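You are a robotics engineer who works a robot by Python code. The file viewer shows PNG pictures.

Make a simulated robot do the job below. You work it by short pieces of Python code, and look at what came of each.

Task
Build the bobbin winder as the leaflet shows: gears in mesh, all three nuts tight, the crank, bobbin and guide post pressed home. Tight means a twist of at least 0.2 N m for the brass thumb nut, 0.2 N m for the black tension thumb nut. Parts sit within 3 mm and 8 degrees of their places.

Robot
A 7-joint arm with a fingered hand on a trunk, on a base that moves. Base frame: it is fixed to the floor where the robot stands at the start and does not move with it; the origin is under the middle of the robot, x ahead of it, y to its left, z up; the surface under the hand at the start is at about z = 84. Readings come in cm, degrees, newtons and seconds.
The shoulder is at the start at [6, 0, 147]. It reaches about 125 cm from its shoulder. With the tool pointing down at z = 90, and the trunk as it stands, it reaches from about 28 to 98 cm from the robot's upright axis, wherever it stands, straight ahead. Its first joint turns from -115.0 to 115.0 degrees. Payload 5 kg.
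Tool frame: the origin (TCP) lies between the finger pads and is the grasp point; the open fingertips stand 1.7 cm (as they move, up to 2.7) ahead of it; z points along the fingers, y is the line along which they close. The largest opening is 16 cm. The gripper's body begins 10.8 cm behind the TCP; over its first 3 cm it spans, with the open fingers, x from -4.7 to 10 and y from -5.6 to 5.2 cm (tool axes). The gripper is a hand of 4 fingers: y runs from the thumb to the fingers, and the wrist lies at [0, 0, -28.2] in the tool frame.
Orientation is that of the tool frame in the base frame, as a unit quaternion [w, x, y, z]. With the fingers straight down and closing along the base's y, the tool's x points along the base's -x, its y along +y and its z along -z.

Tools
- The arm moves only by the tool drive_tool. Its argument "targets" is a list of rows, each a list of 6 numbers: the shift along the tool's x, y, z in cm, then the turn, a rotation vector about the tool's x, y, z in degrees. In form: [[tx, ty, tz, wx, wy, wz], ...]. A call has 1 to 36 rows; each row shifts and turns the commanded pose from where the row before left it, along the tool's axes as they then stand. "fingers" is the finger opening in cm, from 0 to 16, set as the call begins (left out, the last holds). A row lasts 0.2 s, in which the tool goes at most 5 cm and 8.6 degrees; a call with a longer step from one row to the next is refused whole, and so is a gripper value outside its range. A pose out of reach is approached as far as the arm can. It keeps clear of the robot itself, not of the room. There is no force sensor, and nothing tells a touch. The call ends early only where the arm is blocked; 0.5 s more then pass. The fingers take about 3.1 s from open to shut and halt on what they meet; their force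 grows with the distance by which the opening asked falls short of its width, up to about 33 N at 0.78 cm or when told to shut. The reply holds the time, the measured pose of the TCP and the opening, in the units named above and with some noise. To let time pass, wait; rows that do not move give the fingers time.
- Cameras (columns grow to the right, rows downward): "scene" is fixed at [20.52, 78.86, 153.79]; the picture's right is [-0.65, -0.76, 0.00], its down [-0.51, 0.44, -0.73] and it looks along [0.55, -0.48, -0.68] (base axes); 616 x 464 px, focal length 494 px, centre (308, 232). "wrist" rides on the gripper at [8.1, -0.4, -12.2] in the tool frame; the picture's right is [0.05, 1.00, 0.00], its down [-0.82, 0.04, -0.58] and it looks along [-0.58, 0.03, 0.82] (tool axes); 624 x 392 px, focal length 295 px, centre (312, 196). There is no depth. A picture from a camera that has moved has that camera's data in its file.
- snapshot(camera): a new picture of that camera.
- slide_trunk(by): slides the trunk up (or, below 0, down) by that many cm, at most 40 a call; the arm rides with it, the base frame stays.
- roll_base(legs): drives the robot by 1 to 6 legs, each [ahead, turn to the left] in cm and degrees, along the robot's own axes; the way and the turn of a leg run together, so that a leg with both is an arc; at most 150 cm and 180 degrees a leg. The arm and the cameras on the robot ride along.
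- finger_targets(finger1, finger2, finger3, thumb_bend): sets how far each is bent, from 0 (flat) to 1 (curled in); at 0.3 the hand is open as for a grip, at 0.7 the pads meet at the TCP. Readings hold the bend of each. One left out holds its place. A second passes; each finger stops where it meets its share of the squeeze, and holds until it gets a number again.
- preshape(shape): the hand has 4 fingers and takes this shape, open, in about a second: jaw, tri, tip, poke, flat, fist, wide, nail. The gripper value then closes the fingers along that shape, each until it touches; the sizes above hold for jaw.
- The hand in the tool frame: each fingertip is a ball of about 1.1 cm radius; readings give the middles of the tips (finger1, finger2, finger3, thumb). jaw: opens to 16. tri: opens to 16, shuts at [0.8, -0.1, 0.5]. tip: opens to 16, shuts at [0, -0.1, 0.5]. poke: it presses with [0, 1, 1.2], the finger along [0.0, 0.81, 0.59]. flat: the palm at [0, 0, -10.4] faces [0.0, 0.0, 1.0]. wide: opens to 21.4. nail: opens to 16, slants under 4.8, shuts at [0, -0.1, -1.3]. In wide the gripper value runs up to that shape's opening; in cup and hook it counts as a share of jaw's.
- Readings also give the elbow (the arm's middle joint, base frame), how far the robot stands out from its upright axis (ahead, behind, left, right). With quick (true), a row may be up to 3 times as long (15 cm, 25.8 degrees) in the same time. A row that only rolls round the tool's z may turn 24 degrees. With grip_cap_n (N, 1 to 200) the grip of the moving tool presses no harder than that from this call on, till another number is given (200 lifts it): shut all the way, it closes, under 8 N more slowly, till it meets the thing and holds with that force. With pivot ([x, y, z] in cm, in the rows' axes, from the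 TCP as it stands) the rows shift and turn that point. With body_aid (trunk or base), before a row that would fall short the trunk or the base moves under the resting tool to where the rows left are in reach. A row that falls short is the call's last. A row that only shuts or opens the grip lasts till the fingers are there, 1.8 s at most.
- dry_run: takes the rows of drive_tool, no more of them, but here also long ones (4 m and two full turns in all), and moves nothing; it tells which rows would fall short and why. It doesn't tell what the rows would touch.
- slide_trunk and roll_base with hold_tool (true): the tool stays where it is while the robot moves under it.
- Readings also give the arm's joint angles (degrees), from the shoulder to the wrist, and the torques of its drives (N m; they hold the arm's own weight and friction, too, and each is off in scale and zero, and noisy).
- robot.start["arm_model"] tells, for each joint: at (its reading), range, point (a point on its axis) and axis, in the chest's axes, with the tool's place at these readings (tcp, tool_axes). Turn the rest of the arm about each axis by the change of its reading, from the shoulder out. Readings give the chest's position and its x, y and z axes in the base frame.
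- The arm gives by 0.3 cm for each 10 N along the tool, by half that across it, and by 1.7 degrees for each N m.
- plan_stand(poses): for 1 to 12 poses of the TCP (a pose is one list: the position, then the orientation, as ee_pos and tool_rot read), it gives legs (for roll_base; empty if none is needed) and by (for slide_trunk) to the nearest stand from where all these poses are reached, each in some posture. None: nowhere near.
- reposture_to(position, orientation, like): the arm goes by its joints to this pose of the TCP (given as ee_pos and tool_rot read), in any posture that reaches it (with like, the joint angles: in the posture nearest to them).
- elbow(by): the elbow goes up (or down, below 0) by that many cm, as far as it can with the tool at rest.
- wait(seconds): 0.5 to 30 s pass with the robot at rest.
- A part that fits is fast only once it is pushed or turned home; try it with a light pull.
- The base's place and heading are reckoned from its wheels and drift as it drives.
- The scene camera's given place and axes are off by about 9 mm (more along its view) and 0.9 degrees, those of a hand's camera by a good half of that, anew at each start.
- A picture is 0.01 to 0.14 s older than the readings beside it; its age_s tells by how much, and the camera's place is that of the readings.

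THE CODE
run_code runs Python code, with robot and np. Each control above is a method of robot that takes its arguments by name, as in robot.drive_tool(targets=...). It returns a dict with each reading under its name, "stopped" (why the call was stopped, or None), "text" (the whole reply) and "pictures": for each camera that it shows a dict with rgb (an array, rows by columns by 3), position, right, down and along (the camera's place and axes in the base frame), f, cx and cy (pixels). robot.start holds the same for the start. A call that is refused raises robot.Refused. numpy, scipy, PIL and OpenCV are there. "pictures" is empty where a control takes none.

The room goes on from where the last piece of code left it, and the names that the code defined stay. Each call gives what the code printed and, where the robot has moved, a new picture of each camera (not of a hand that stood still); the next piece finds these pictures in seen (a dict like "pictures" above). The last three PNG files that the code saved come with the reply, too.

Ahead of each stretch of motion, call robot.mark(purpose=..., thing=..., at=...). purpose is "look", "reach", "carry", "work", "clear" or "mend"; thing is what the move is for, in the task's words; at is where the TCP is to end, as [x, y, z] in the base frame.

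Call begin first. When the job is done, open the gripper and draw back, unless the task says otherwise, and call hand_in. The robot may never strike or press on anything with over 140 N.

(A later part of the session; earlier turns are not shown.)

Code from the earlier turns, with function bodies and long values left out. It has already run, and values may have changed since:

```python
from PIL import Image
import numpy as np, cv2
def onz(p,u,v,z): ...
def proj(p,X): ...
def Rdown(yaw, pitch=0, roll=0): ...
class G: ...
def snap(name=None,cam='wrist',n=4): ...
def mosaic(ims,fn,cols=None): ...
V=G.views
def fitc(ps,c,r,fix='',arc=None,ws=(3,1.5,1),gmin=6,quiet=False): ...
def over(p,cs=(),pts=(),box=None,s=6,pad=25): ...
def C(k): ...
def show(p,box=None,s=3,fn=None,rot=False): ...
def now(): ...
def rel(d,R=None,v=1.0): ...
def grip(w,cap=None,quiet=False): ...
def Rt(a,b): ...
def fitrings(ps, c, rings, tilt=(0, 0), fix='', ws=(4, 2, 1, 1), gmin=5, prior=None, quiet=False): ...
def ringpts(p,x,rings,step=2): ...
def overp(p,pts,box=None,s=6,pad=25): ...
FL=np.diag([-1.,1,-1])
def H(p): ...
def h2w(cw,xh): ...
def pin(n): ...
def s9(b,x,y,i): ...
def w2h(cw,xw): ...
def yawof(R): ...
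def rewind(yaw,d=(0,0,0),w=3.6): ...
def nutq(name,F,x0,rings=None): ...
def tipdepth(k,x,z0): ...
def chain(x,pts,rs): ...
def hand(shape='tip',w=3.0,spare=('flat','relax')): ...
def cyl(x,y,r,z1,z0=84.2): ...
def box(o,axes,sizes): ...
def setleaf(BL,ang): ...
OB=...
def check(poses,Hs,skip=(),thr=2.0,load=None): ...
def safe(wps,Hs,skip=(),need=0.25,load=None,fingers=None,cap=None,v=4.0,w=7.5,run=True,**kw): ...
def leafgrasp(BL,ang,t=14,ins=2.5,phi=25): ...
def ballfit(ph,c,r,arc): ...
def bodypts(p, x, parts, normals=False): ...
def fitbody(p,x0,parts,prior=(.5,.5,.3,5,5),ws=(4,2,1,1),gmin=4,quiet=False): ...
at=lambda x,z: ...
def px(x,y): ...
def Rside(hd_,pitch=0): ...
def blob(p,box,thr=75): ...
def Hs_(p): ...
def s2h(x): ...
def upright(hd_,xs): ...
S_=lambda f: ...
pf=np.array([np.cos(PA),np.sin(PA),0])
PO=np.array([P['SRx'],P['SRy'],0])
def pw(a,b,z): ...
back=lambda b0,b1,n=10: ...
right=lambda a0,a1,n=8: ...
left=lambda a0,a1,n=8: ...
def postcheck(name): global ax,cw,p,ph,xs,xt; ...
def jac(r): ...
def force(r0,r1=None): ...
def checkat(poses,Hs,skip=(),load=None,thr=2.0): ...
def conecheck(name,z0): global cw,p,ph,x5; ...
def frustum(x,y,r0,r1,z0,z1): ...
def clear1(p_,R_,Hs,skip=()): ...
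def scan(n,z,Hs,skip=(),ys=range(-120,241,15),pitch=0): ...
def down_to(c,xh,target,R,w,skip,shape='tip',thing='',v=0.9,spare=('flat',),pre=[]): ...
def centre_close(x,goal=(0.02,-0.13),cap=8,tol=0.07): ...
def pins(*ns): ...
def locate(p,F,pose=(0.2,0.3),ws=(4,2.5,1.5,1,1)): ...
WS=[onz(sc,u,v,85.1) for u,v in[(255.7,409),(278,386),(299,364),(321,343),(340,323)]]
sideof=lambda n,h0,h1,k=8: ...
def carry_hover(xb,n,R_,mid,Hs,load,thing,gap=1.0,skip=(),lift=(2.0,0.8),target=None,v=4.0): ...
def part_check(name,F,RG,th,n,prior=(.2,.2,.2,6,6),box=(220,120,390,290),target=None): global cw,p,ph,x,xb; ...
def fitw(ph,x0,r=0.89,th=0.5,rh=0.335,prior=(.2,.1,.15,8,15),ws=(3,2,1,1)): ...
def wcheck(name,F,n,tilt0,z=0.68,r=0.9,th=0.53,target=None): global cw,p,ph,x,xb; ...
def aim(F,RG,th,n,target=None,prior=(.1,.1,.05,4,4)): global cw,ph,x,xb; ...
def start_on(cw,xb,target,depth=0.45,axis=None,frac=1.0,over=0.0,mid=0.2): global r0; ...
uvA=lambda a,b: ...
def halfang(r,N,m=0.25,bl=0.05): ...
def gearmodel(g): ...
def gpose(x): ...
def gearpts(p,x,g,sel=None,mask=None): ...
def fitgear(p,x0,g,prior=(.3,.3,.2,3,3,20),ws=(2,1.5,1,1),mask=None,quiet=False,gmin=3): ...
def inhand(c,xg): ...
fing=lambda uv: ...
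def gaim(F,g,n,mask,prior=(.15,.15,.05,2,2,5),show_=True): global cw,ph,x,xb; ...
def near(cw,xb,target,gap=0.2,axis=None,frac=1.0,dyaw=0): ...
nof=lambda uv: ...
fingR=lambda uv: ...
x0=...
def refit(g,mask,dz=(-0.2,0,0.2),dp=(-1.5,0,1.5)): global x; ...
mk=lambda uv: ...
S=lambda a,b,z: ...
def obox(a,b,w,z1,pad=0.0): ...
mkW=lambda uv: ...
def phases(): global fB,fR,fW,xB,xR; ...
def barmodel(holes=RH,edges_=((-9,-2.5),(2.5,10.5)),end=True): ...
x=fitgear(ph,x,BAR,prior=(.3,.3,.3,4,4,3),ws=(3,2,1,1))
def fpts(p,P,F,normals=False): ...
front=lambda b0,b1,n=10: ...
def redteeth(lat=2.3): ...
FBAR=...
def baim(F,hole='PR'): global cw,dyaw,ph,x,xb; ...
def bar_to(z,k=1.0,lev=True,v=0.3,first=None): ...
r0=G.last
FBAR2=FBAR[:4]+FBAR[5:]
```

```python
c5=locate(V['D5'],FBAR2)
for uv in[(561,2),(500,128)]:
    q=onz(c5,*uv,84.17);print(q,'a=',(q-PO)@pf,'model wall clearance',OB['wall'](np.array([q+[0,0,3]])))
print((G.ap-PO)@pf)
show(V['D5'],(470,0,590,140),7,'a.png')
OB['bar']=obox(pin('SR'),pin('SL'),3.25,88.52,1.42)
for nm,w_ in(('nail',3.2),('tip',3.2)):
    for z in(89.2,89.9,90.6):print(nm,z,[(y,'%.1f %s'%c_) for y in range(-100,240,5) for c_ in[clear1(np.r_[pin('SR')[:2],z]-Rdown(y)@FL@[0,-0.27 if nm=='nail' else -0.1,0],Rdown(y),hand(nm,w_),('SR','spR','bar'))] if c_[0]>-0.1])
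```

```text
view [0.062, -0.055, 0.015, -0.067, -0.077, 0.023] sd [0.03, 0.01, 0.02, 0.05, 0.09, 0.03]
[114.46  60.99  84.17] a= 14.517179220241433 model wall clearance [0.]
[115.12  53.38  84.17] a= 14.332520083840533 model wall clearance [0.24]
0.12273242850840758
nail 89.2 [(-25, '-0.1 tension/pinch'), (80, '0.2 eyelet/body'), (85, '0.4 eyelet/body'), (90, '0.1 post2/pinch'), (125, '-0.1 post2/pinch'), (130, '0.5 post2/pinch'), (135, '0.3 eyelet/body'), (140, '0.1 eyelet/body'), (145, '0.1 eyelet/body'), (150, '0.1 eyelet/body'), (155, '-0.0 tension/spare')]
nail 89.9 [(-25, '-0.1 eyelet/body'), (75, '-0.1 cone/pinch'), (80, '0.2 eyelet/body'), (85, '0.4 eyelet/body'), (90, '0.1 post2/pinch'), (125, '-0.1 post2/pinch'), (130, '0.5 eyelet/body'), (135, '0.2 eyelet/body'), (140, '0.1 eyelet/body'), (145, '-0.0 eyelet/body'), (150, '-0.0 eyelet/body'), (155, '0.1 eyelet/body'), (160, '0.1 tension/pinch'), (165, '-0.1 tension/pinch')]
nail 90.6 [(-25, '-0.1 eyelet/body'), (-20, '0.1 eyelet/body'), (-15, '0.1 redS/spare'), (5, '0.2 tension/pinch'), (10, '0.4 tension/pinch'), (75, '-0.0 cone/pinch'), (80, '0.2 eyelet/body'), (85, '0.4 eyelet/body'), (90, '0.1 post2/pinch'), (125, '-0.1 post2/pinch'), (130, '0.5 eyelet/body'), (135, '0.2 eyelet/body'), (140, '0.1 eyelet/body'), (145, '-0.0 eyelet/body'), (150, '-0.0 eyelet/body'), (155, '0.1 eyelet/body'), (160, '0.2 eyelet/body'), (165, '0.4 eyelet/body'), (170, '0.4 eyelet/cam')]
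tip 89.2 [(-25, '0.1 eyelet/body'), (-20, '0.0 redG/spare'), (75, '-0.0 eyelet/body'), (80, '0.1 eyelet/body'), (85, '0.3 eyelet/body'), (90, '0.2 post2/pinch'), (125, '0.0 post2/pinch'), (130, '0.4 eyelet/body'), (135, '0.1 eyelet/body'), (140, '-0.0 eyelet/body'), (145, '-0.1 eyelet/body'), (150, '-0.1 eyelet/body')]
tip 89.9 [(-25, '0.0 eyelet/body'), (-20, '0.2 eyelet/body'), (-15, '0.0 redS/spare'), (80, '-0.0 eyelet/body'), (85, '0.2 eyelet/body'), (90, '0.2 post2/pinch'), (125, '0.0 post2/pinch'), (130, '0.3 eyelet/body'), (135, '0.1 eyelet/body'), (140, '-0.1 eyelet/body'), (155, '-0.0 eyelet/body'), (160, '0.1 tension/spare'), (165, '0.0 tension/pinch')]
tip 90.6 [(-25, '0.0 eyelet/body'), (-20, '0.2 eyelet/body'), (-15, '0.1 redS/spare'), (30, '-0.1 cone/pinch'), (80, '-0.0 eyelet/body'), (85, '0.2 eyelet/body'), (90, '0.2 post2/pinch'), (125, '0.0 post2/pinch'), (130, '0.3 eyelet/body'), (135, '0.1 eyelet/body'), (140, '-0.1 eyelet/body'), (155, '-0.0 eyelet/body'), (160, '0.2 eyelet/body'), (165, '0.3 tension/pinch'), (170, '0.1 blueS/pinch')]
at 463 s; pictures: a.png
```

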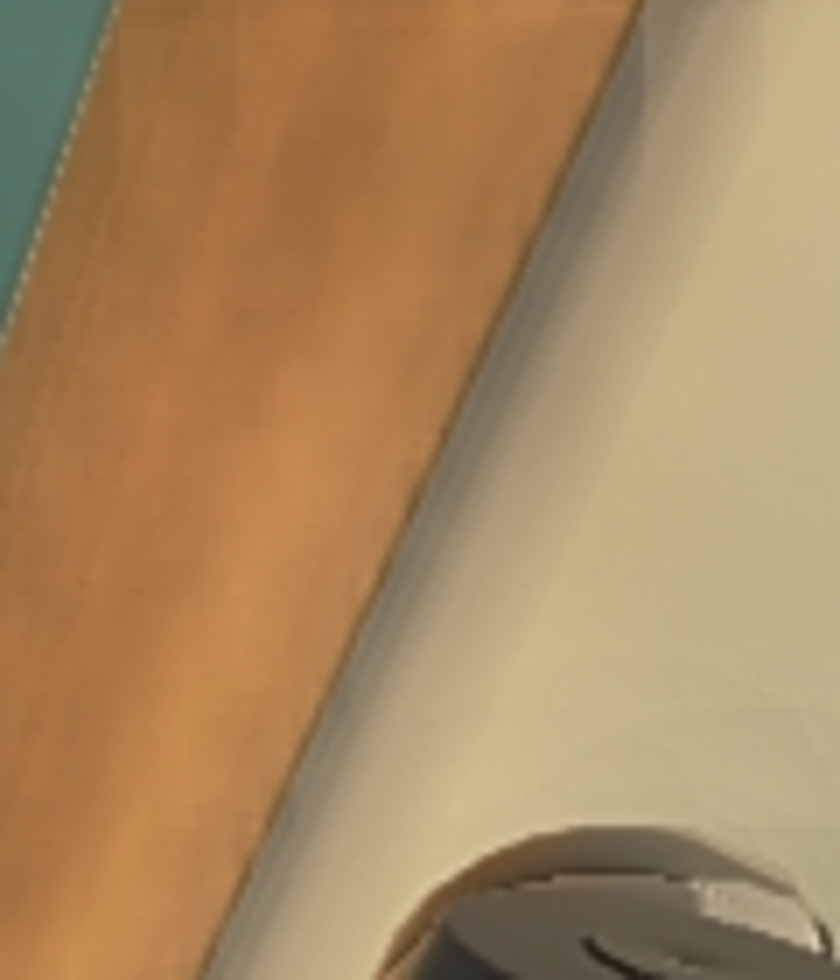

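```python
c8=C(V['W8']);a=fitc(c8,onz(c8,305.5,58,85.1),1.2,fix='z',ws=(2,1,1));cg=C(V['G2']);a2=fitc([c8,cg,C(V['S5'])],a[:3],a[3],ws=(3,2,1),arc=[(80,280)])
a4=fitc([cg,C(V['S5']),C(V['G1'])],np.r_[WS[4][:2],85.15],1.2,ws=(3,2,1),arc=[(80,280)])
robot.mark(purpose='clear',thing='bridge bar',at=(G.p+[0,0,5]).round(1).tolist())
grip(3.3)
R_=Rdown(97)
W=[rel([-0.2,0,5.2],v=1.5),rel([-7,0,7],Rdown(-78),v=3),(np.array([76,47,95.]),Rdown(5)),(np.r_[a4[:2],89.5]+[3,0,1.5],Rdown(85)),(np.r_[a4[:2],87.6]+[-0.1,0,0],R_,1.5)]
robot.mark(purpose='reach',thing='white washer',at=W[-1][0].round(1).tolist())
safe(W,hand('nail',3.3),skip=[('bar','pinch'),('whiteG','pinch'),('redG','pinch')],w=8.2)
p=snap('N1');c=C(p);show(p,(255,105,350,200),10,'a.png');print(G.last['joint angles']);show(snap('S14','scene'),(65,100,255,275),6,'b.png')
```

```text
c [55.239, 46.222, 85.1] r 1.120 med 0.13 n 72
c [55.245, 46.211, 85.212] r 1.107 med 0.22 n 123
c [55.829, 41.227, 85.287] r 1.099 med 0.12 n 101
t 464.7 tcp [100.99  51.51  87.91] dev [-0.16 -0.19 -0.13] rot [-0.38  0.32  0.03] ee-dev [-0.21 -0.17  0.04] grip 3.22 
tips [0.06, 2.73, -1.15] [-0.03, -2.92, -1.36]
clear: wall/spare 0.7@0, plate/spare 0.9@0, redS/spare 1.7@7, PW/pinch 1.7@0, table/spare 1.9@30 of 31
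t 471.4 tcp [55.66 41.27 87.82] dev [-0.07  0.04  0.22] rot [-0.24  0.13 -0.2 ] ee-dev [-0.1   0.16  0.28] grip 3.22 
[32.6, 75.1, 17.6, 138.7, -150.0, 36.6, -24.1]
at 471 s; pictures: scene, wrist, a.png, b.png
```

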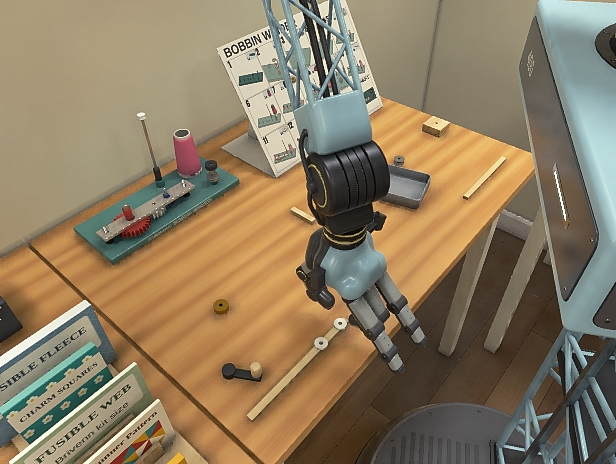

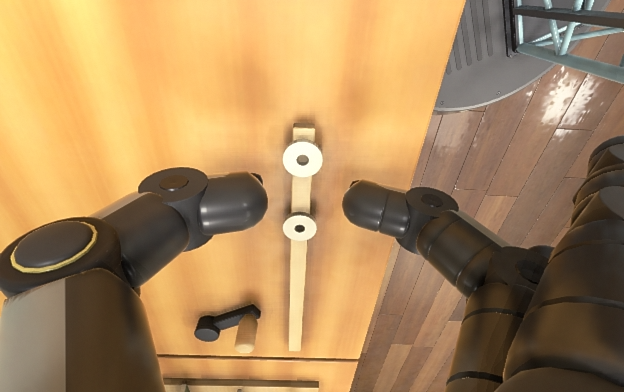

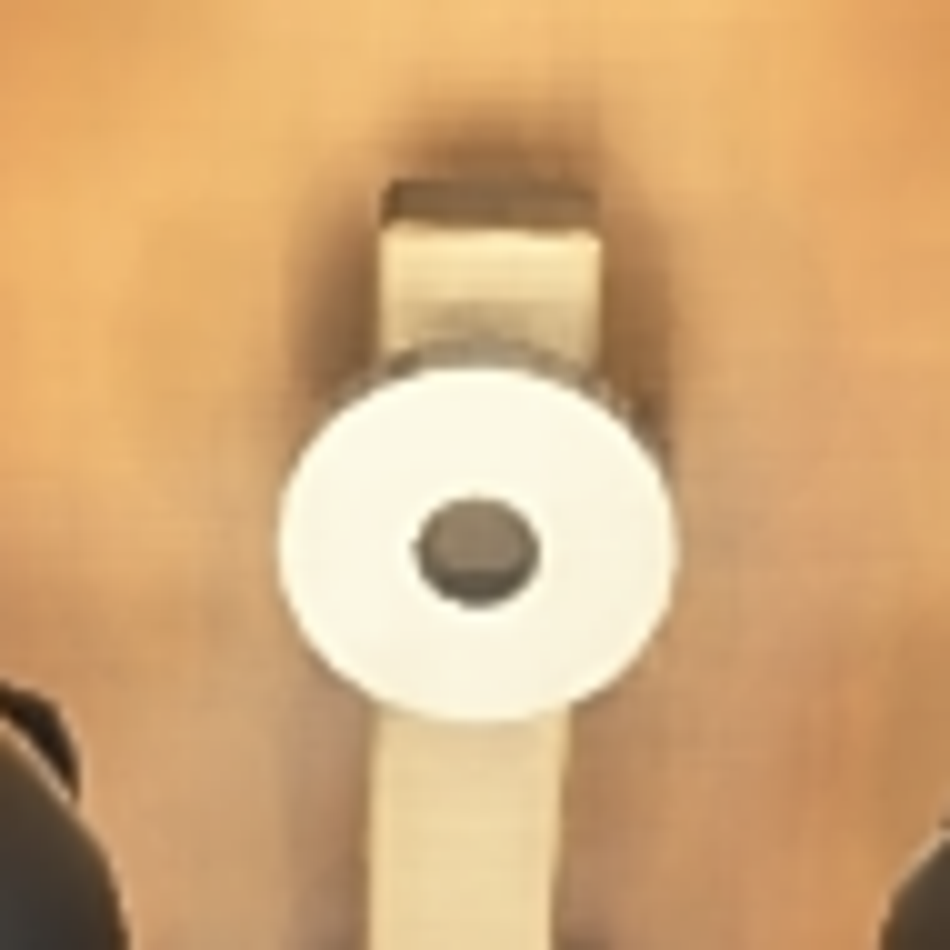

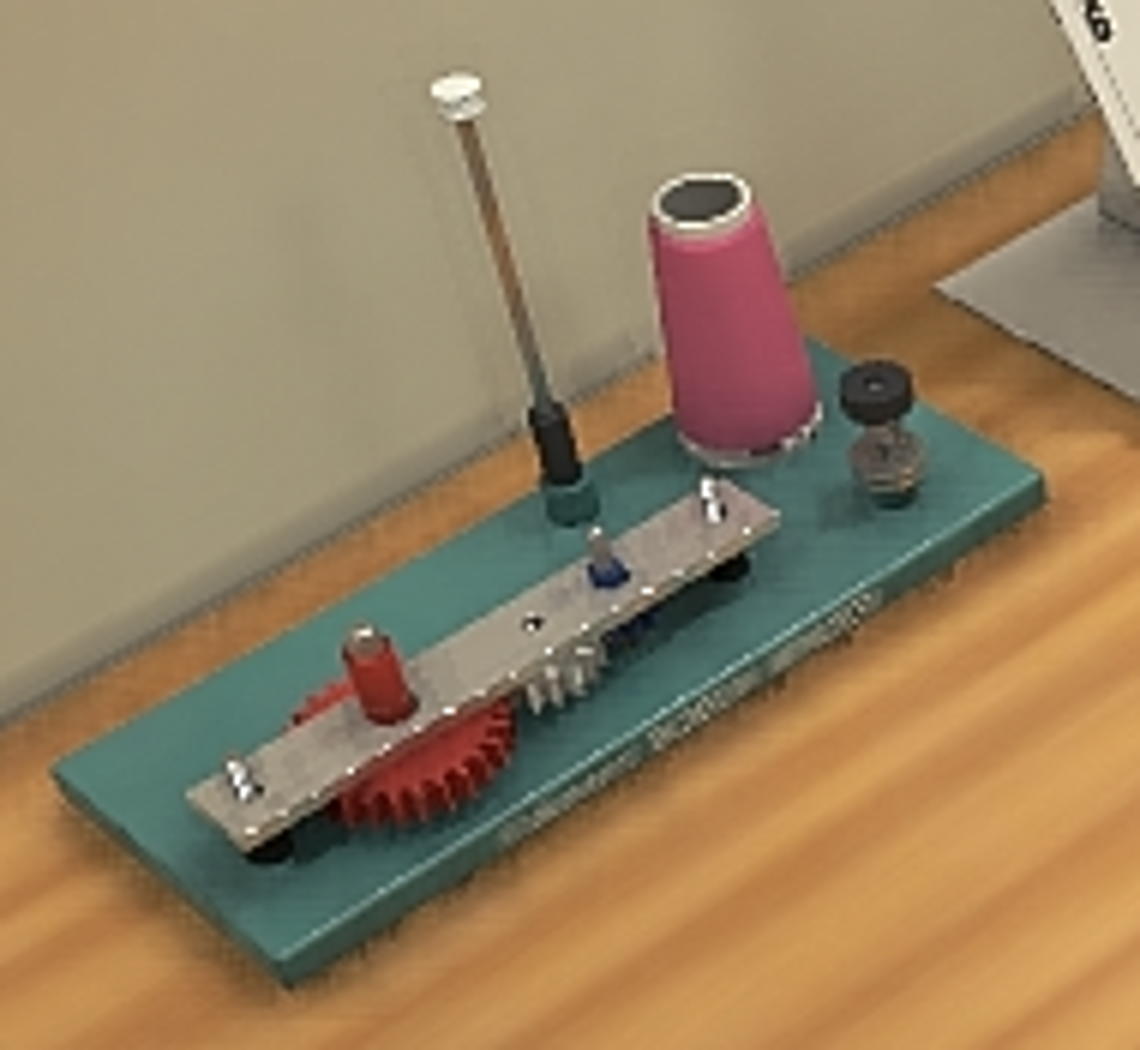

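```python
import inspect
print(G.p,yawof(G.R))
p=V['N1'];c=C(p);show(p,(0,0,624,392),2,'a.png')
```

```text
[55.73 41.23 87.6 ] 97.00000000000001
at 471 s; pictures: a.png
```

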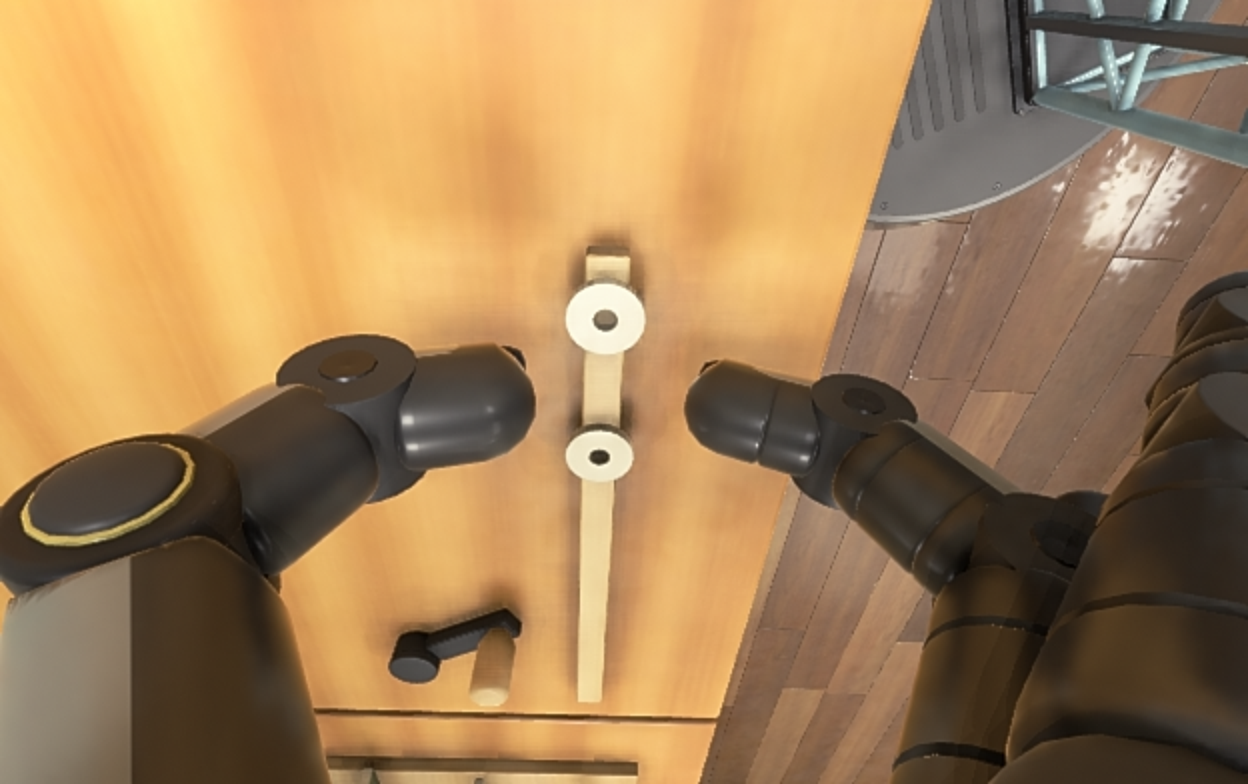

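```python
WW=[(0,1.11,[(90,270)]),(0,0.34,None),(-0.35,1.11,[(-50,50)])]
ph=H(p)
x0=onz(c,(302.7,160),85.2);print(x0)
x=fitrings(ph,w2h(c,x0),WW,fix='ab',ws=(3,2,1,1))
print(h2w(c,x[:3]))
a=fitc(ph,x[:3],0.34,fix='z',ws=(2,1));b=fitc(ph,x[:3],1.11,fix='z',arc=[(80,280)],ws=(2,1))
overp(ph,ringpts(ph,x,WW,1),s=16,pad=14).save('a.png')
print(G.last['fingertips'],G.last['ee_pos'],G.p)
print(G.pdev)
```

```text
Traceback (most recent call last):
  File "code188", line 3, in <module>
    x0=onz(c,(302.7,160),85.2);print(x0)
TypeError: onz() missing 1 required positional argument: 'z'
at 471 s; pictures: none, as the robot has not moved
```

```python
x0=onz(c,302.7,160,85.2);print(x0)
x=fitrings(ph,w2h(c,x0),WW,fix='ab',ws=(3,2,1,1))
print(h2w(c,x[:3]))
a=fitc(ph,x[:3],0.34,fix='z',ws=(2,1));b=fitc(ph,x[:3],1.11,fix='z',arc=[(80,280)],ws=(2,1))
overp(ph,ringpts(ph,x,WW,1),s=16,pad=14).save('a.png')
print(G.last['fingertips'],G.last['ee_pos'],G.p)
print(G.pdev)
```

```text
[55.94 41.24 85.2 ]
c [0.471, -0.273, -3.433] tilt [0.0, 0.0] med 0.46 n 94
[55.87 41.76 84.39]
c [0.406, -0.275, -3.433] r 0.359 med 0.08 n 72
c [0.41, -0.276, -3.433] r 1.166 med 0.11 n 41
[[2.93, 12.48, -1.5], [0.06, 2.73, -1.15], [-3.04, 12.55, -1.45], [-0.03, -2.92, -1.36]] [55.63, 41.39, 87.88] [55.73 41.23 87.6 ]
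[-0.18 -0.05  0.1 ]
at 471 s; pictures: a.png
```

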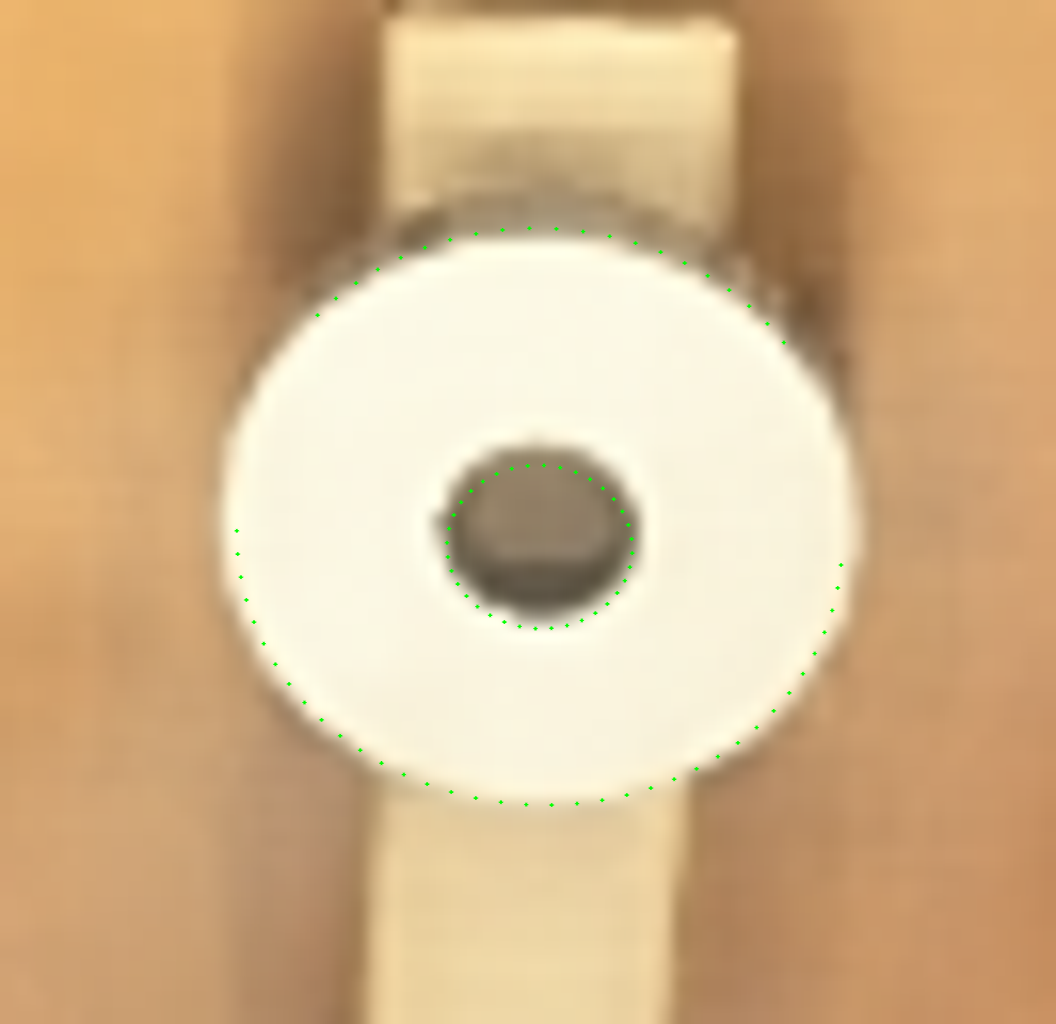

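```python
xh0=w2h(c,x0)
a=fitc(ph,xh0,0.34,fix='z',ws=(2,1));b=fitc(ph,xh0,1.11,fix='z',ws=(1.5,1,1))
e=fitc(ph,b[:3]-[0,0,0.3],b[3],fix='xyr',arc=[(-45,45)],ws=(1,1));print('th',b[2]-e[2])
over(ph,[a,b,e],s=16,pad=14).save('a.png')
print(h2w(c,b[:3]),a4,a2)
# views which see w4
for k,v in V.items():
    if v['rgb'].shape[0]!=464:
        try:
            cc=C(k) if k in G.D else C(v)
        except Exception as ex: continue
        u=proj(cc,x0);d=np.linalg.norm(cc['position']-x0)
        if 10<u[0]<614 and 10<u[1]<380 and d<35 and (x0-cc['position'])@cc['along']>0:print(k,u.round(),round(d,1))
```

```text
c [-0.039, -0.274, -2.62] r 0.340 med 0.08 n 72
c [-0.043, -0.274, -2.62] r 1.108 med 0.09 n 72
c [-0.043, -0.274, -3.004] r 1.108 med 0.12 n 19
th 0.38432474423145946
[55.93 41.25 85.2 ] [55.83 41.23 85.29  1.1 ] [55.25 46.21 85.21  1.11]
B1 [423. 214.] 22.2
B2 [378. 287.] 21.3
B3 [378. 284.] 21.1
G1 [536.  83.] 20.5
G2 [597.  99.] 18.1
G3 [593.  99.] 18.1
N1 [303. 160.] 16.5
at 471 s; pictures: a.png
```

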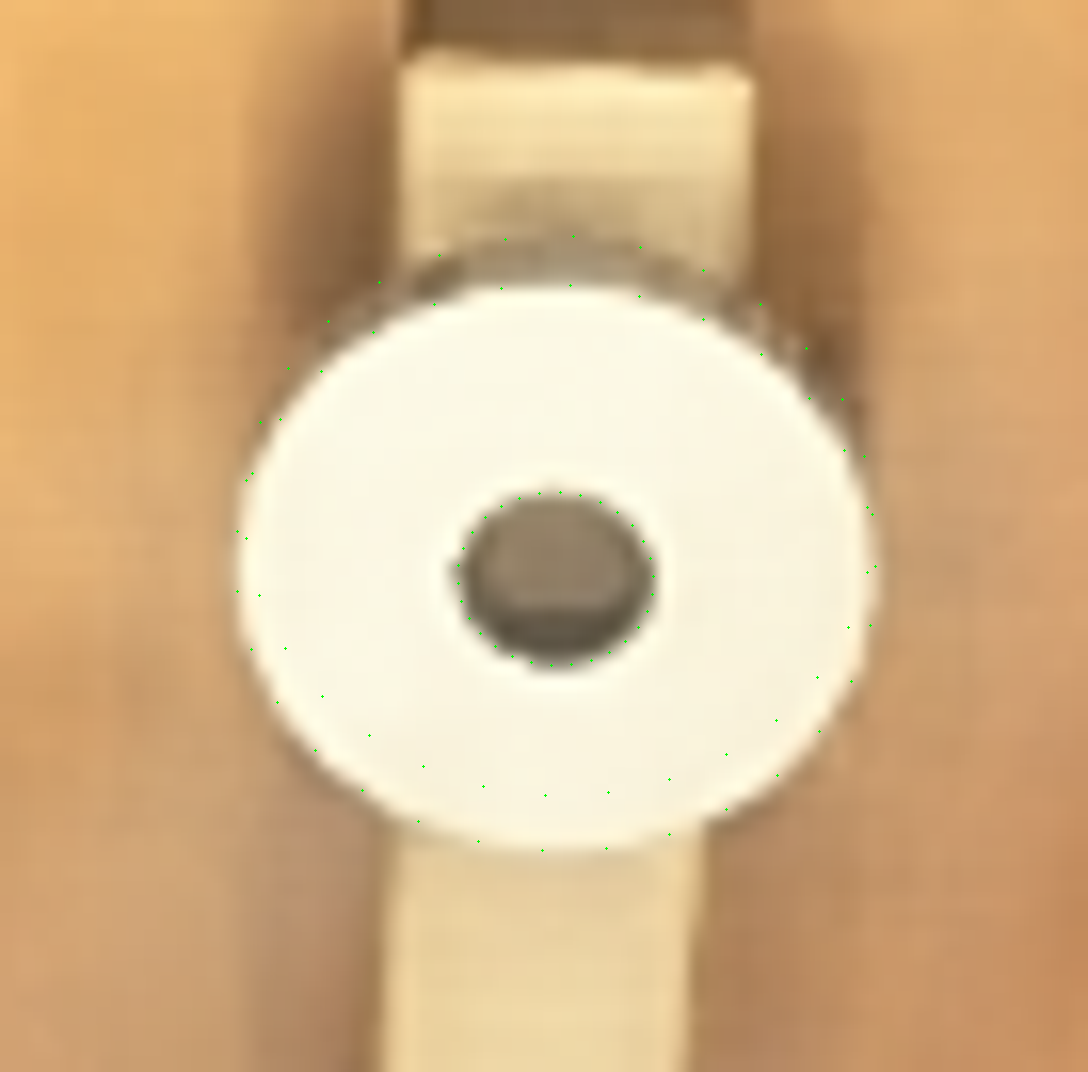

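```python
WW=[(0,1.108,None),(0,0.34,None),(-0.38,1.108,[(-45,45)])]
t4=h2w(c,b[:3])
down_to(c,[0,-0.27,0.55],t4,G.R,3.2,('w4','rail'),shape='nail',thing='white washer')
p=snap('N2');ph=H(p)
b=fitc(ph,[0,-0.27,0.55],1.108,fix='r',arc=[(-50,50),(130,230)],ws=(3,2,1,1));a=fitc(ph,b[:3],0.34,fix='r',ws=(2,1))
over(ph,[a,b],s=10,pad=30).save('a.png')
```

```text
clear: table/pinch 0.3@5, table/spare 0.6@5 of 6
t 473.0 tcp [55.48 41.22 84.53] dev [-0.25  0.05  0.1 ] rot [-0.29  0.27 -0.27] ee-dev [-0.06 -0.    0.07] grip 3.22 
c [0.047, -0.327, 0.678] r 1.108 med 0.09 n 42
c [-0.071, -0.327, 0.85] r 0.340 med 0.05 n 72
at 473 s; pictures: scene, wrist, a.png
```

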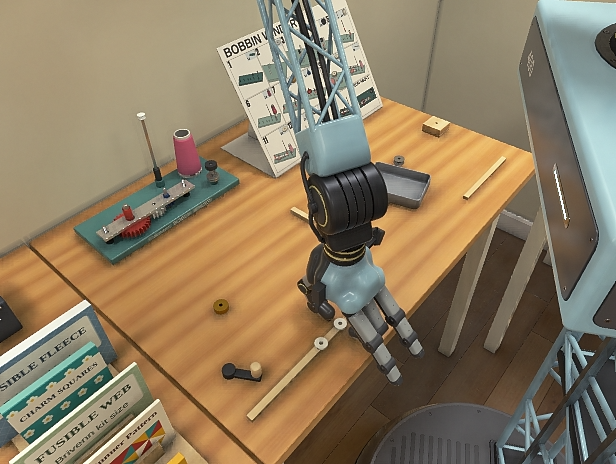

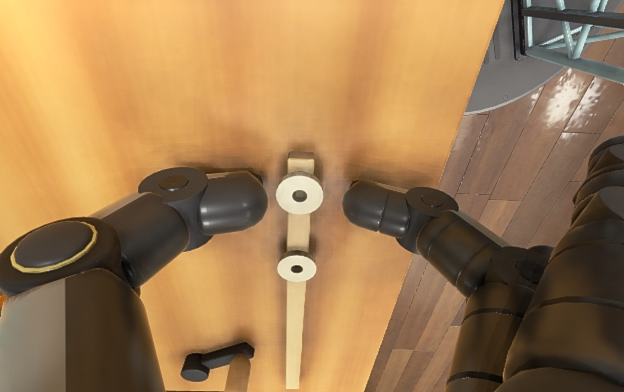

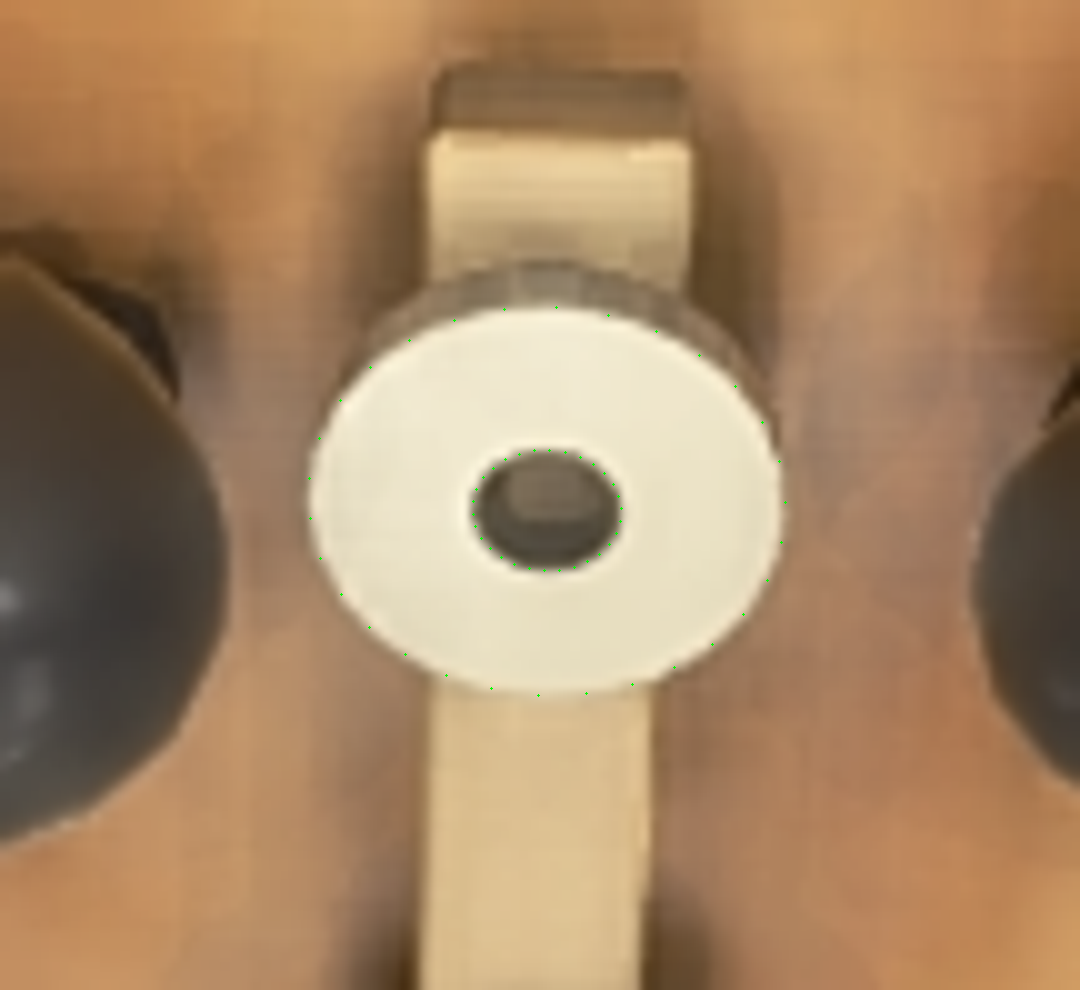

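```python
grip(0,5)
p=snap('N3');ph=H(p)
WW2=[(0,1.108,[(-50,50),(130,230)]),(0,0.34,None),(-0.38,1.108,[(-45,45)])]
x=fitrings(ph,[0.05,-0.27,0.65],WW2,ws=(3,2,1,1),prior=(.3,.3,.3,8,8))
overp(ph,ringpts(ph,x,WW2,1),s=10,pad=30).save('a.png')
```

```text
t 474.5 tcp [55.49 41.22 84.61] dev [-0.24  0.05  0.18] rot [-0.24  0.13 -0.3 ] ee-dev [-0.12  0.1   0.18] grip 1.42 
tips [0.09, 1.54, -1.18] [-0.03, -2.33, -1.41]
c [0.05, -0.406, 0.729] tilt [9.3, 0.4] med 0.12 n 101
at 474 s; pictures: scene, wrist, a.png
```

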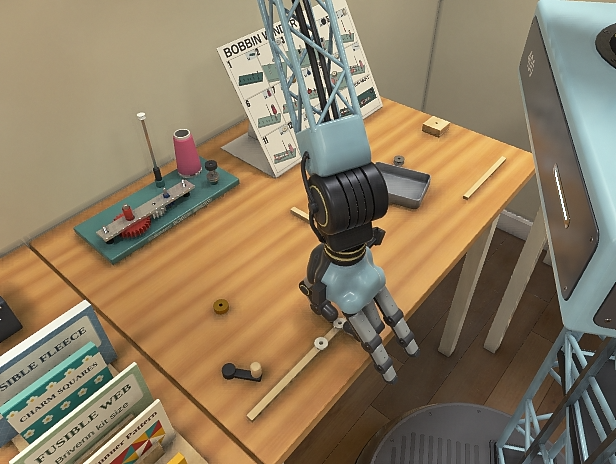

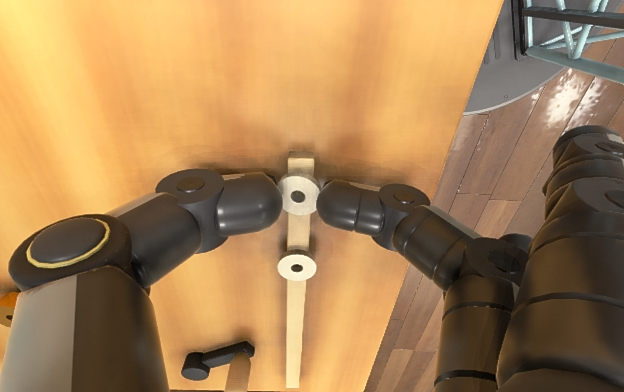

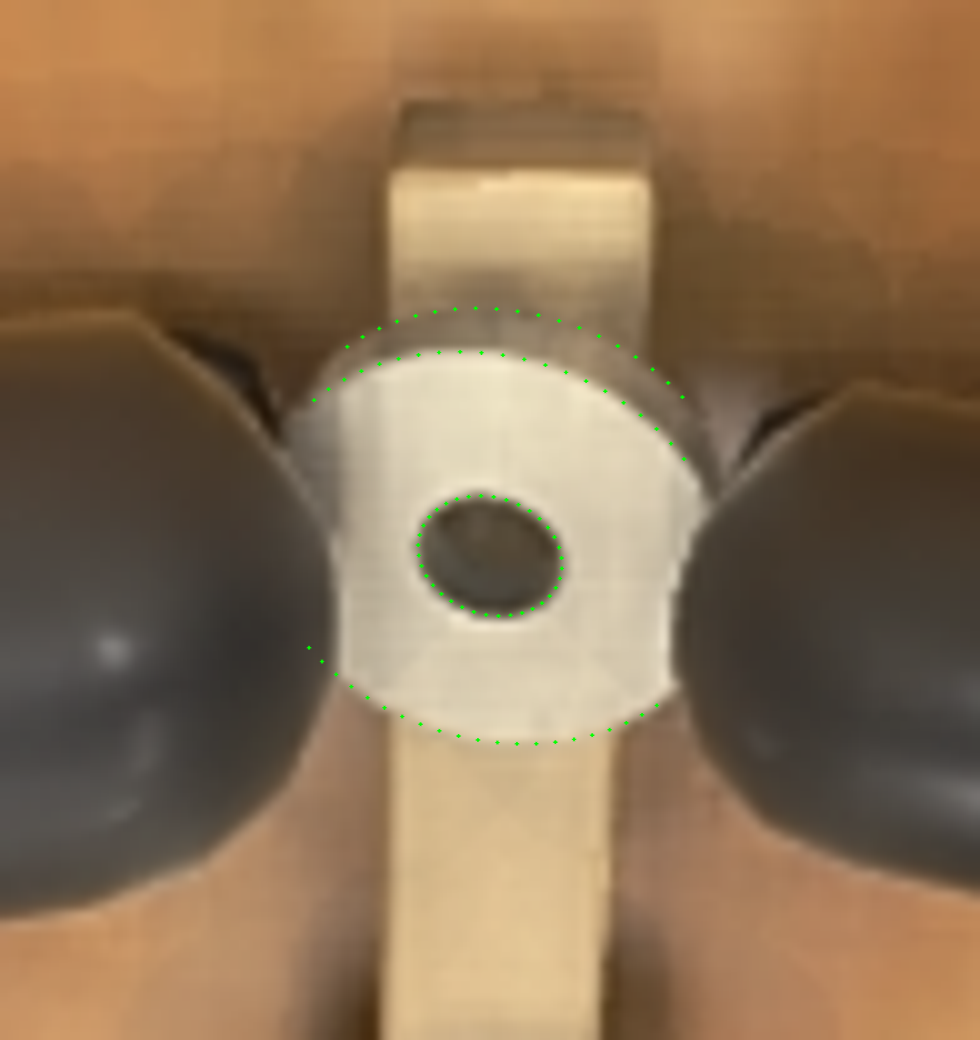

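```python
OB.pop('w4',None)
Hn=hand('nail',1.5);Hn2=hand('nail',2.6)
for ro in (0,-5,-9,-14):
    print(ro,' | '.join('%d %.1f %.1f %s'%((y,clear1(np.r_[pin('SR')[:2],90],Rdown(y,0,ro),Hn,('SR',))[0])+clear1(np.r_[pin('SR')[:2],88.7],Rdown(y,0,ro),Hn2,('SR',('bar','pinch')))) for y in range(60,140,10)))
print((Rdown(83,0,-9.3)@FL@Rt(9.3,0.4))[:,2])
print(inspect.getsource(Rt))
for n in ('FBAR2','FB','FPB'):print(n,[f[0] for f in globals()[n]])
print(G.last['joint angles'] if 'joint angles' in G.last else G.last.keys())
```

```text
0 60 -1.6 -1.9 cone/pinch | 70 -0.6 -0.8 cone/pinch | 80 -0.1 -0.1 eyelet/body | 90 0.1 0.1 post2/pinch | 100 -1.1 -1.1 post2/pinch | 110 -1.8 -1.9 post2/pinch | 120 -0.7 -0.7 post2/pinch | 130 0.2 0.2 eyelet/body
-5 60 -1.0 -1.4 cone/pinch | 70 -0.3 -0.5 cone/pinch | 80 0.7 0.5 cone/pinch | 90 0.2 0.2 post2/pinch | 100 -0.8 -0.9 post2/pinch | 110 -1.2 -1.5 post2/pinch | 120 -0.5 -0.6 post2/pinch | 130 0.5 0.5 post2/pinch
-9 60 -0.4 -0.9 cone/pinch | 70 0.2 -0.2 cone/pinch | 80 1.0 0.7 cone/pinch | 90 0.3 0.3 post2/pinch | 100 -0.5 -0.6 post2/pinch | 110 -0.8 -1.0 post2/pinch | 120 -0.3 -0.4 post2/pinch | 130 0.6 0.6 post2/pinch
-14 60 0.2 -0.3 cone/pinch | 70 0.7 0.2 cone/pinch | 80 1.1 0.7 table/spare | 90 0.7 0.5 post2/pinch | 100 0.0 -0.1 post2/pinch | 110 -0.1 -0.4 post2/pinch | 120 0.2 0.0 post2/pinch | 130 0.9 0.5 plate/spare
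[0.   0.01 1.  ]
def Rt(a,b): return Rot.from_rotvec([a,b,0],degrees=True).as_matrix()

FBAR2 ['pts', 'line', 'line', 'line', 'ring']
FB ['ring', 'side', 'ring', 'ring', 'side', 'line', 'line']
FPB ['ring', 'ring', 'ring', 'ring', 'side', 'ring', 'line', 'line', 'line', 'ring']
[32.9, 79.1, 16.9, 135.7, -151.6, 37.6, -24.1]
at 474 s; pictures: none, as the robot has not moved
```

```python
R_=Rdown(83,0,-9)
xb=x[:3]-0.38*Rt(*x[3:])[:,2]
carry_hover(xb,'SR',R_,lambda h:[(np.array([62,41.3,92.0]),Rdown(95,0,-1),4),(h+[-5,0,2.0],R_,4)],Hn,[(0,-0.4,0.55,1.1)],'white washer',gap=0.7,skip=('rail','SR'))
p=snap('N4');show(p,(160,40,470,330),4,'a.png')
```

```text
clear: bar/load 0.2@18, spR/load 0.8@18, cone/pinch 1.0@18, post2/pinch 1.5@18, bar/pinch 1.6@18 of 19
Traceback (most recent call last):
  File "code194", line 3, in <module>
    carry_hover(xb,'SR',R_,lambda h:[(np.array([62,41.3,92.0]),Rdown(95,0,-1),4),(h+[-5,0,2.0],R_,4)],Hn,[(0,-0.4,0.55,1.1)],'white washer',gap=0.7,skip=('rail','SR'))
    ~~~~~~~~~~~^^^^^^^^^^^^^^^^^^^^^^^^^^^^^^^^^^^^^^^^^^^^^^^^^^^^^^^^^^^^^^^^^^^^^^^^^^^^^^^^^^^^^^^^^^^^^^^^^^^^^^^^^^^^^^^^^^^^^^^^^^^^^^^^^^^^^^^^^^^^^^^^^^^^^^^^
  File "code128", line 6, in carry_hover
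    safe(W,Hs,skip=['table']+list(skip),load=load,v=v)
    ~~~~^^^^^^^^^^^^^^^^^^^^^^^^^^^^^^^^^^^^^^^^^^^^^^
  File "code66", line 59, in safe
    if m_<need: raise RuntimeError('too close: %.2f'%m_)
                ^^^^^^^^^^^^^^^^^^^^^^^^^^^^^^^^^^^^^^^^
RuntimeError: too close: 0.19
at 474 s; pictures: none, as the robot has not moved
```

```python
carry_hover(xb,'SR',R_,lambda h:[(np.array([62,41.3,92.0]),Rdown(95,0,-1),4),(h+[-5,0,2.0],R_,4)],Hn,[(0,-0.4,-0.55,1.1)],'white washer',gap=0.7,skip=('rail','SR'))
p=snap('N4');show(p,(160,40,470,330),4,'a.png')
```

```text
clear: cone/pinch 1.0@18, bar/load 1.3@18, post2/pinch 1.5@18, bar/pinch 1.6@18, spR/load 1.8@18 of 19
t 478.6 tcp [101.46  41.76  90.31] dev [-0.2  -0.03  0.02] rot [-0.26  0.4  -0.43] ee-dev [-0.16  0.02  0.03] grip 0.0
at 479 s; pictures: scene, wrist, a.png
```

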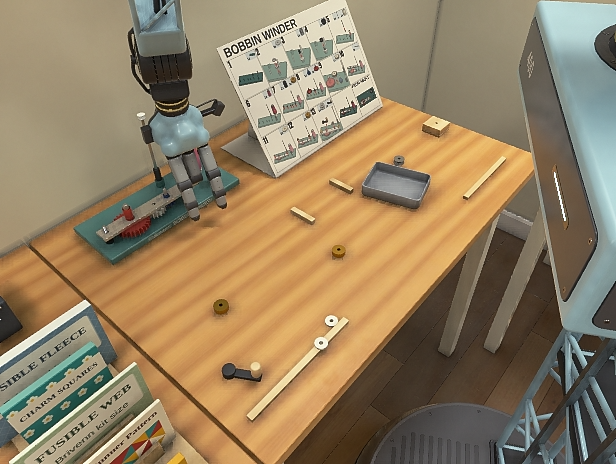

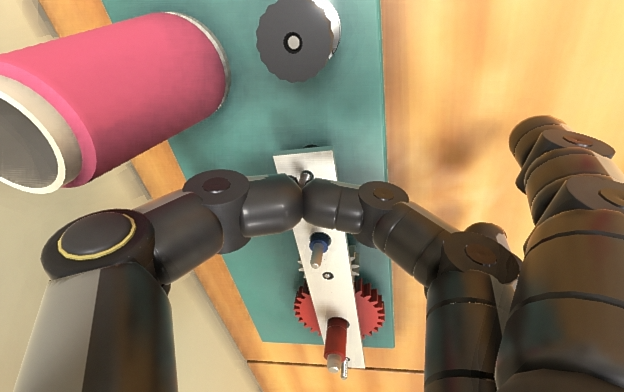

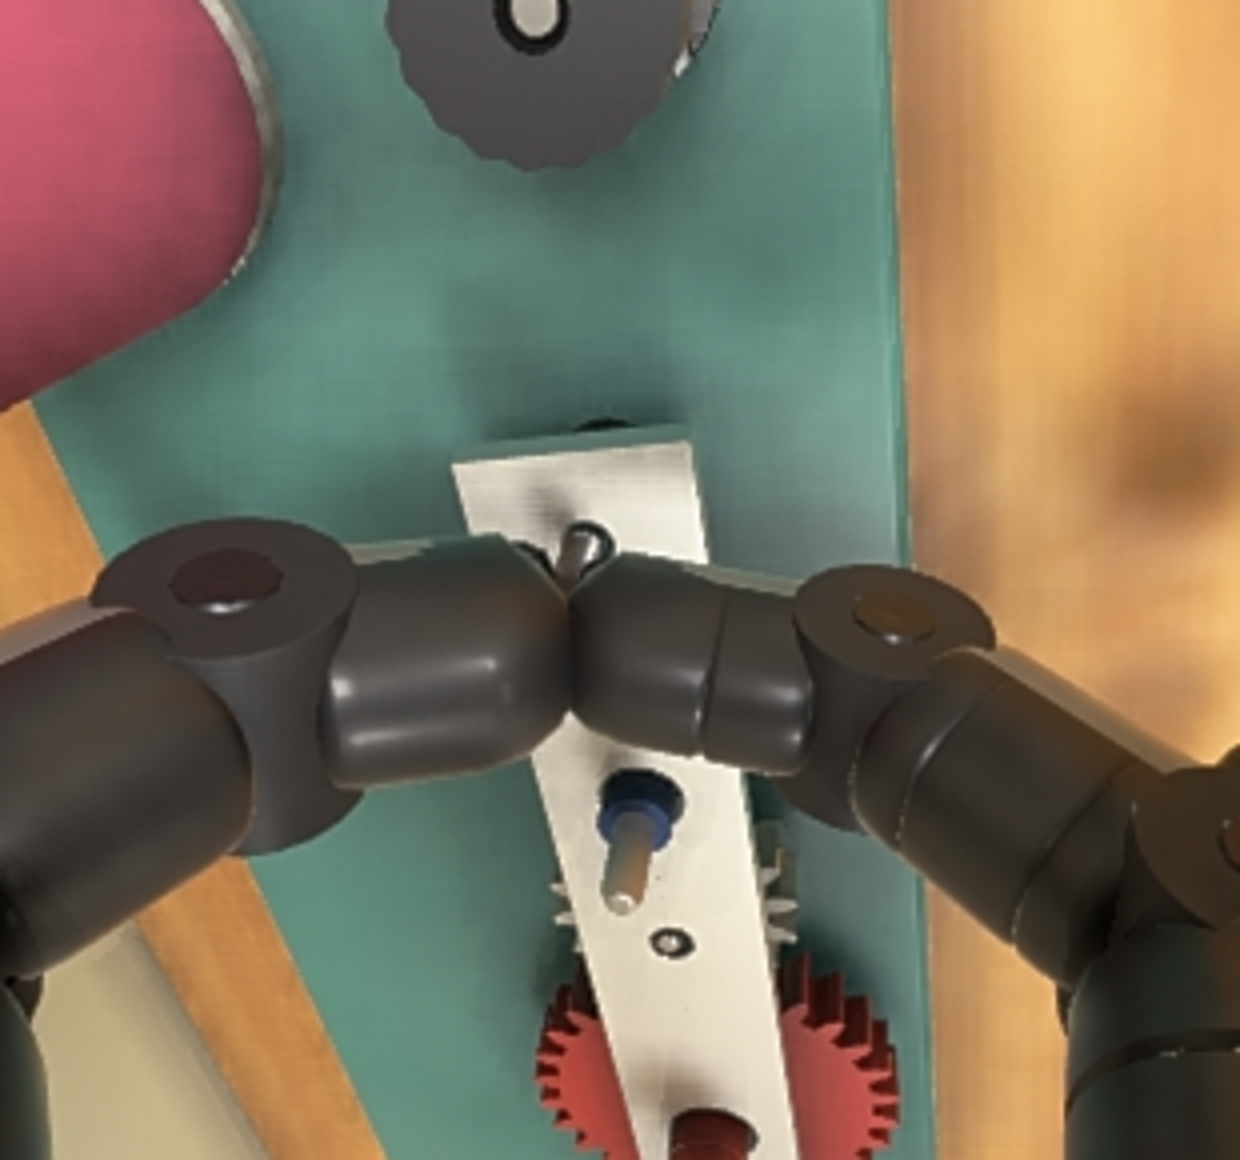

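```python
s=snap('SN1','scene',n=8);cs=C(s);show(s,(290,295,370,365),14,'a.png')
print(onz(cs,331.3,321,84.53),onz(cs,321,342.5,85.2),a2)
for r in G.log[-6:]:print(r['clock'],r['fingertips'][1],r['fingertips'][3],r.get('finger bends'),r.get('gripper'))
print(G.last.keys())
```

```text
[57.58 41.6  84.53] [55.32 46.13 85.2 ] [55.25 46.21 85.21  1.11]
463.1 [-0.05, 2.14, -1.1] [-0.01, -2.59, -1.37] None None
464.7 [0.06, 2.73, -1.15] [-0.03, -2.92, -1.36] None None
471.4 [0.06, 2.73, -1.15] [-0.03, -2.92, -1.36] None None
473.0 [0.06, 2.73, -1.15] [-0.03, -2.92, -1.36] None None
474.5 [0.09, 1.54, -1.18] [-0.03, -2.33, -1.41] None None
478.6 [0.01, 0.68, -1.22] [0.01, -1.34, -1.44] None None
dict_keys(['stopped', 'text', 'clock', 'ee_pos', 'tool_rot', 'grip_width', 'shape', 'bend', 'fingertips', 'joint angles', 'joint torques', 'elbow', "joints allow a turn about the tool's z of", 'trunk travel left (down, up)', 'robot x, y, heading', 'stands out', 'chest position', 'chest axes', 'pictures'])
at 479 s; pictures: a.png
```

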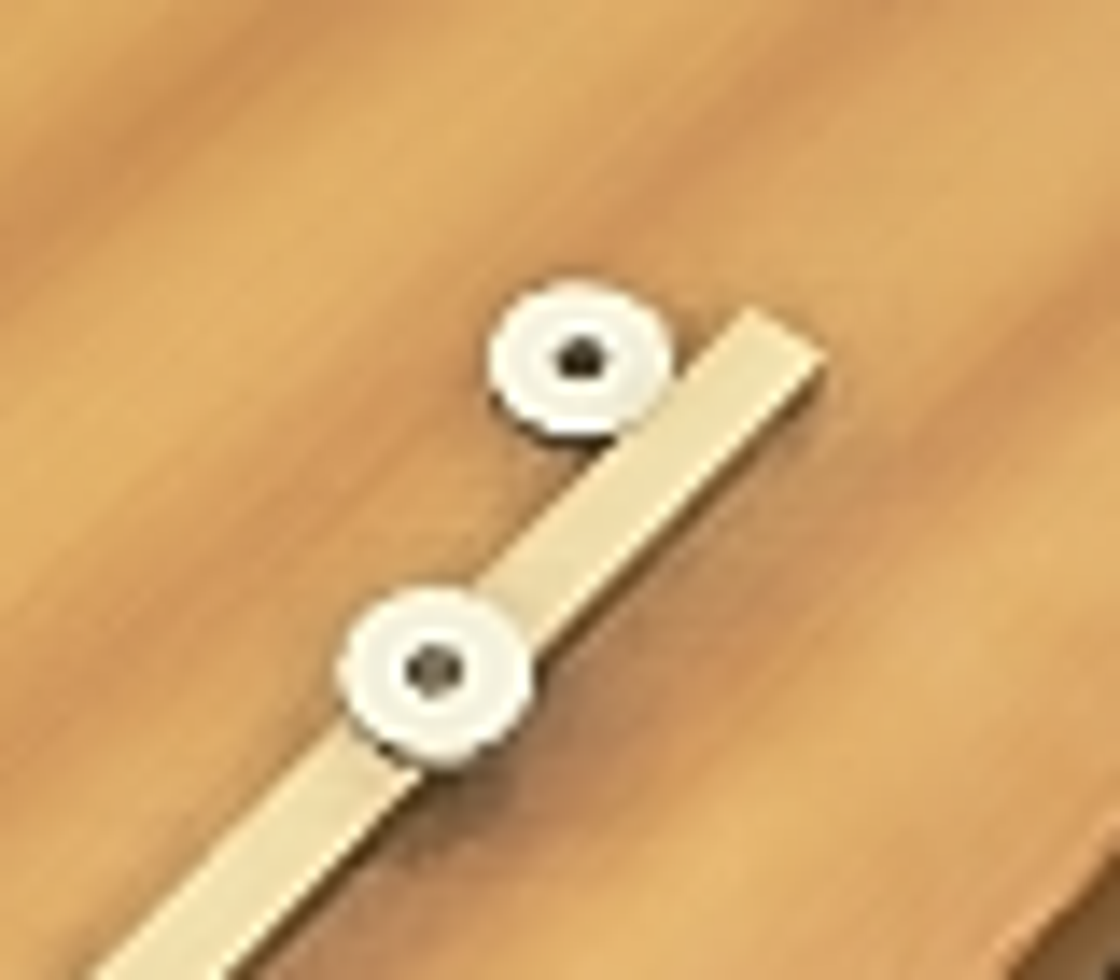

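```python
ims=[show(V['N1'],(235,160,275,205),16),show(V['N1'],(338,165,378,210),16)]
mosaic(ims).save('a.png') if False else None
W_=Image.new('RGB',(1280,720));W_.paste(ims[0],(0,0));W_.paste(ims[1],(640,0));W_.save('a.png')
print([k for k in V])
```

```text
['A0', 'L1', 'L2', 'L3', 'B0', 'D1a', 'S', 'D1b', 'D1c', 'D1d', 'D1e', 'T1a', 'T1b', 'T1c', 'T1d', 'T1e', 'D2a', 'D2b', 'T2a', 'T2b', 'T2c', 'B1', 'S1a', 'S1b', 'S1c', 'T3a', 'T3b', 'T3c', 'N1a', 'N1b', 'N1c', 'T4a', 'T4b', 'T4c', 'T4d', 'T4e', 'T4f', 'T4g', 'T4h', 'T4ia', 'T4ib', 'T4j0a', 'T4j0b', 'T4j1a', 'T4j1b', 'T4k0a', 'T4k0b', 'T4l0a', 'T4l0b', 'T4m', 'H1a', 'S2', 'H1b', 'S3', 'H2a', 'H2b', 'H2c', 'H2d', 'LM1', 'LM2', 'LM3', 'S4', 'P0', 'S5', 'P1', 'P2', 'P3', 'P4', 'P5', 'P6', 'S6', 'P7', 'P8', 'S7', 'P9', 'P10', 'P11', 'P12', 'S8', 'P13', 'P14', 'S9', 'P15', 'P16', 'P17', 'P18', 'P19', 'S1', 'K1', 'K2', 'K3', 'K4', 'K5', 'K5b', 'K6', 'A1', 'A2', 'A3', 'A4', 'A5', 'B2', 'B3', 'B4', 'B5', 'W1', 'W2', 'W3', 'W4', 'W5', 'W6', 'W7', 'W8', 'W9', 'W10', 'W11', 'W12', 'W13', 'W14', 'W15', 'W16', 'W17', 'G1', 'G2', 'G3', 'G4', 'G5', 'G6', 'G7', 'G8', 'R1', 'R2', 'R3', 'R4', 'R5', 'R6', 'R7', 'R8', 'I1', 'I2', 'I3', 'I4', 'I5', 'I6', 'I7', 'D1', 'S10', 'D2', 'D3', 'D4', 'D5', 'S11', 'D6', 'D7', 'D8', 'S12', 'D9', 'S13', 'N1', 'S14', 'N2', 'N3', 'N4', 'SN1']
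at 479 s; pictures: a.png
```

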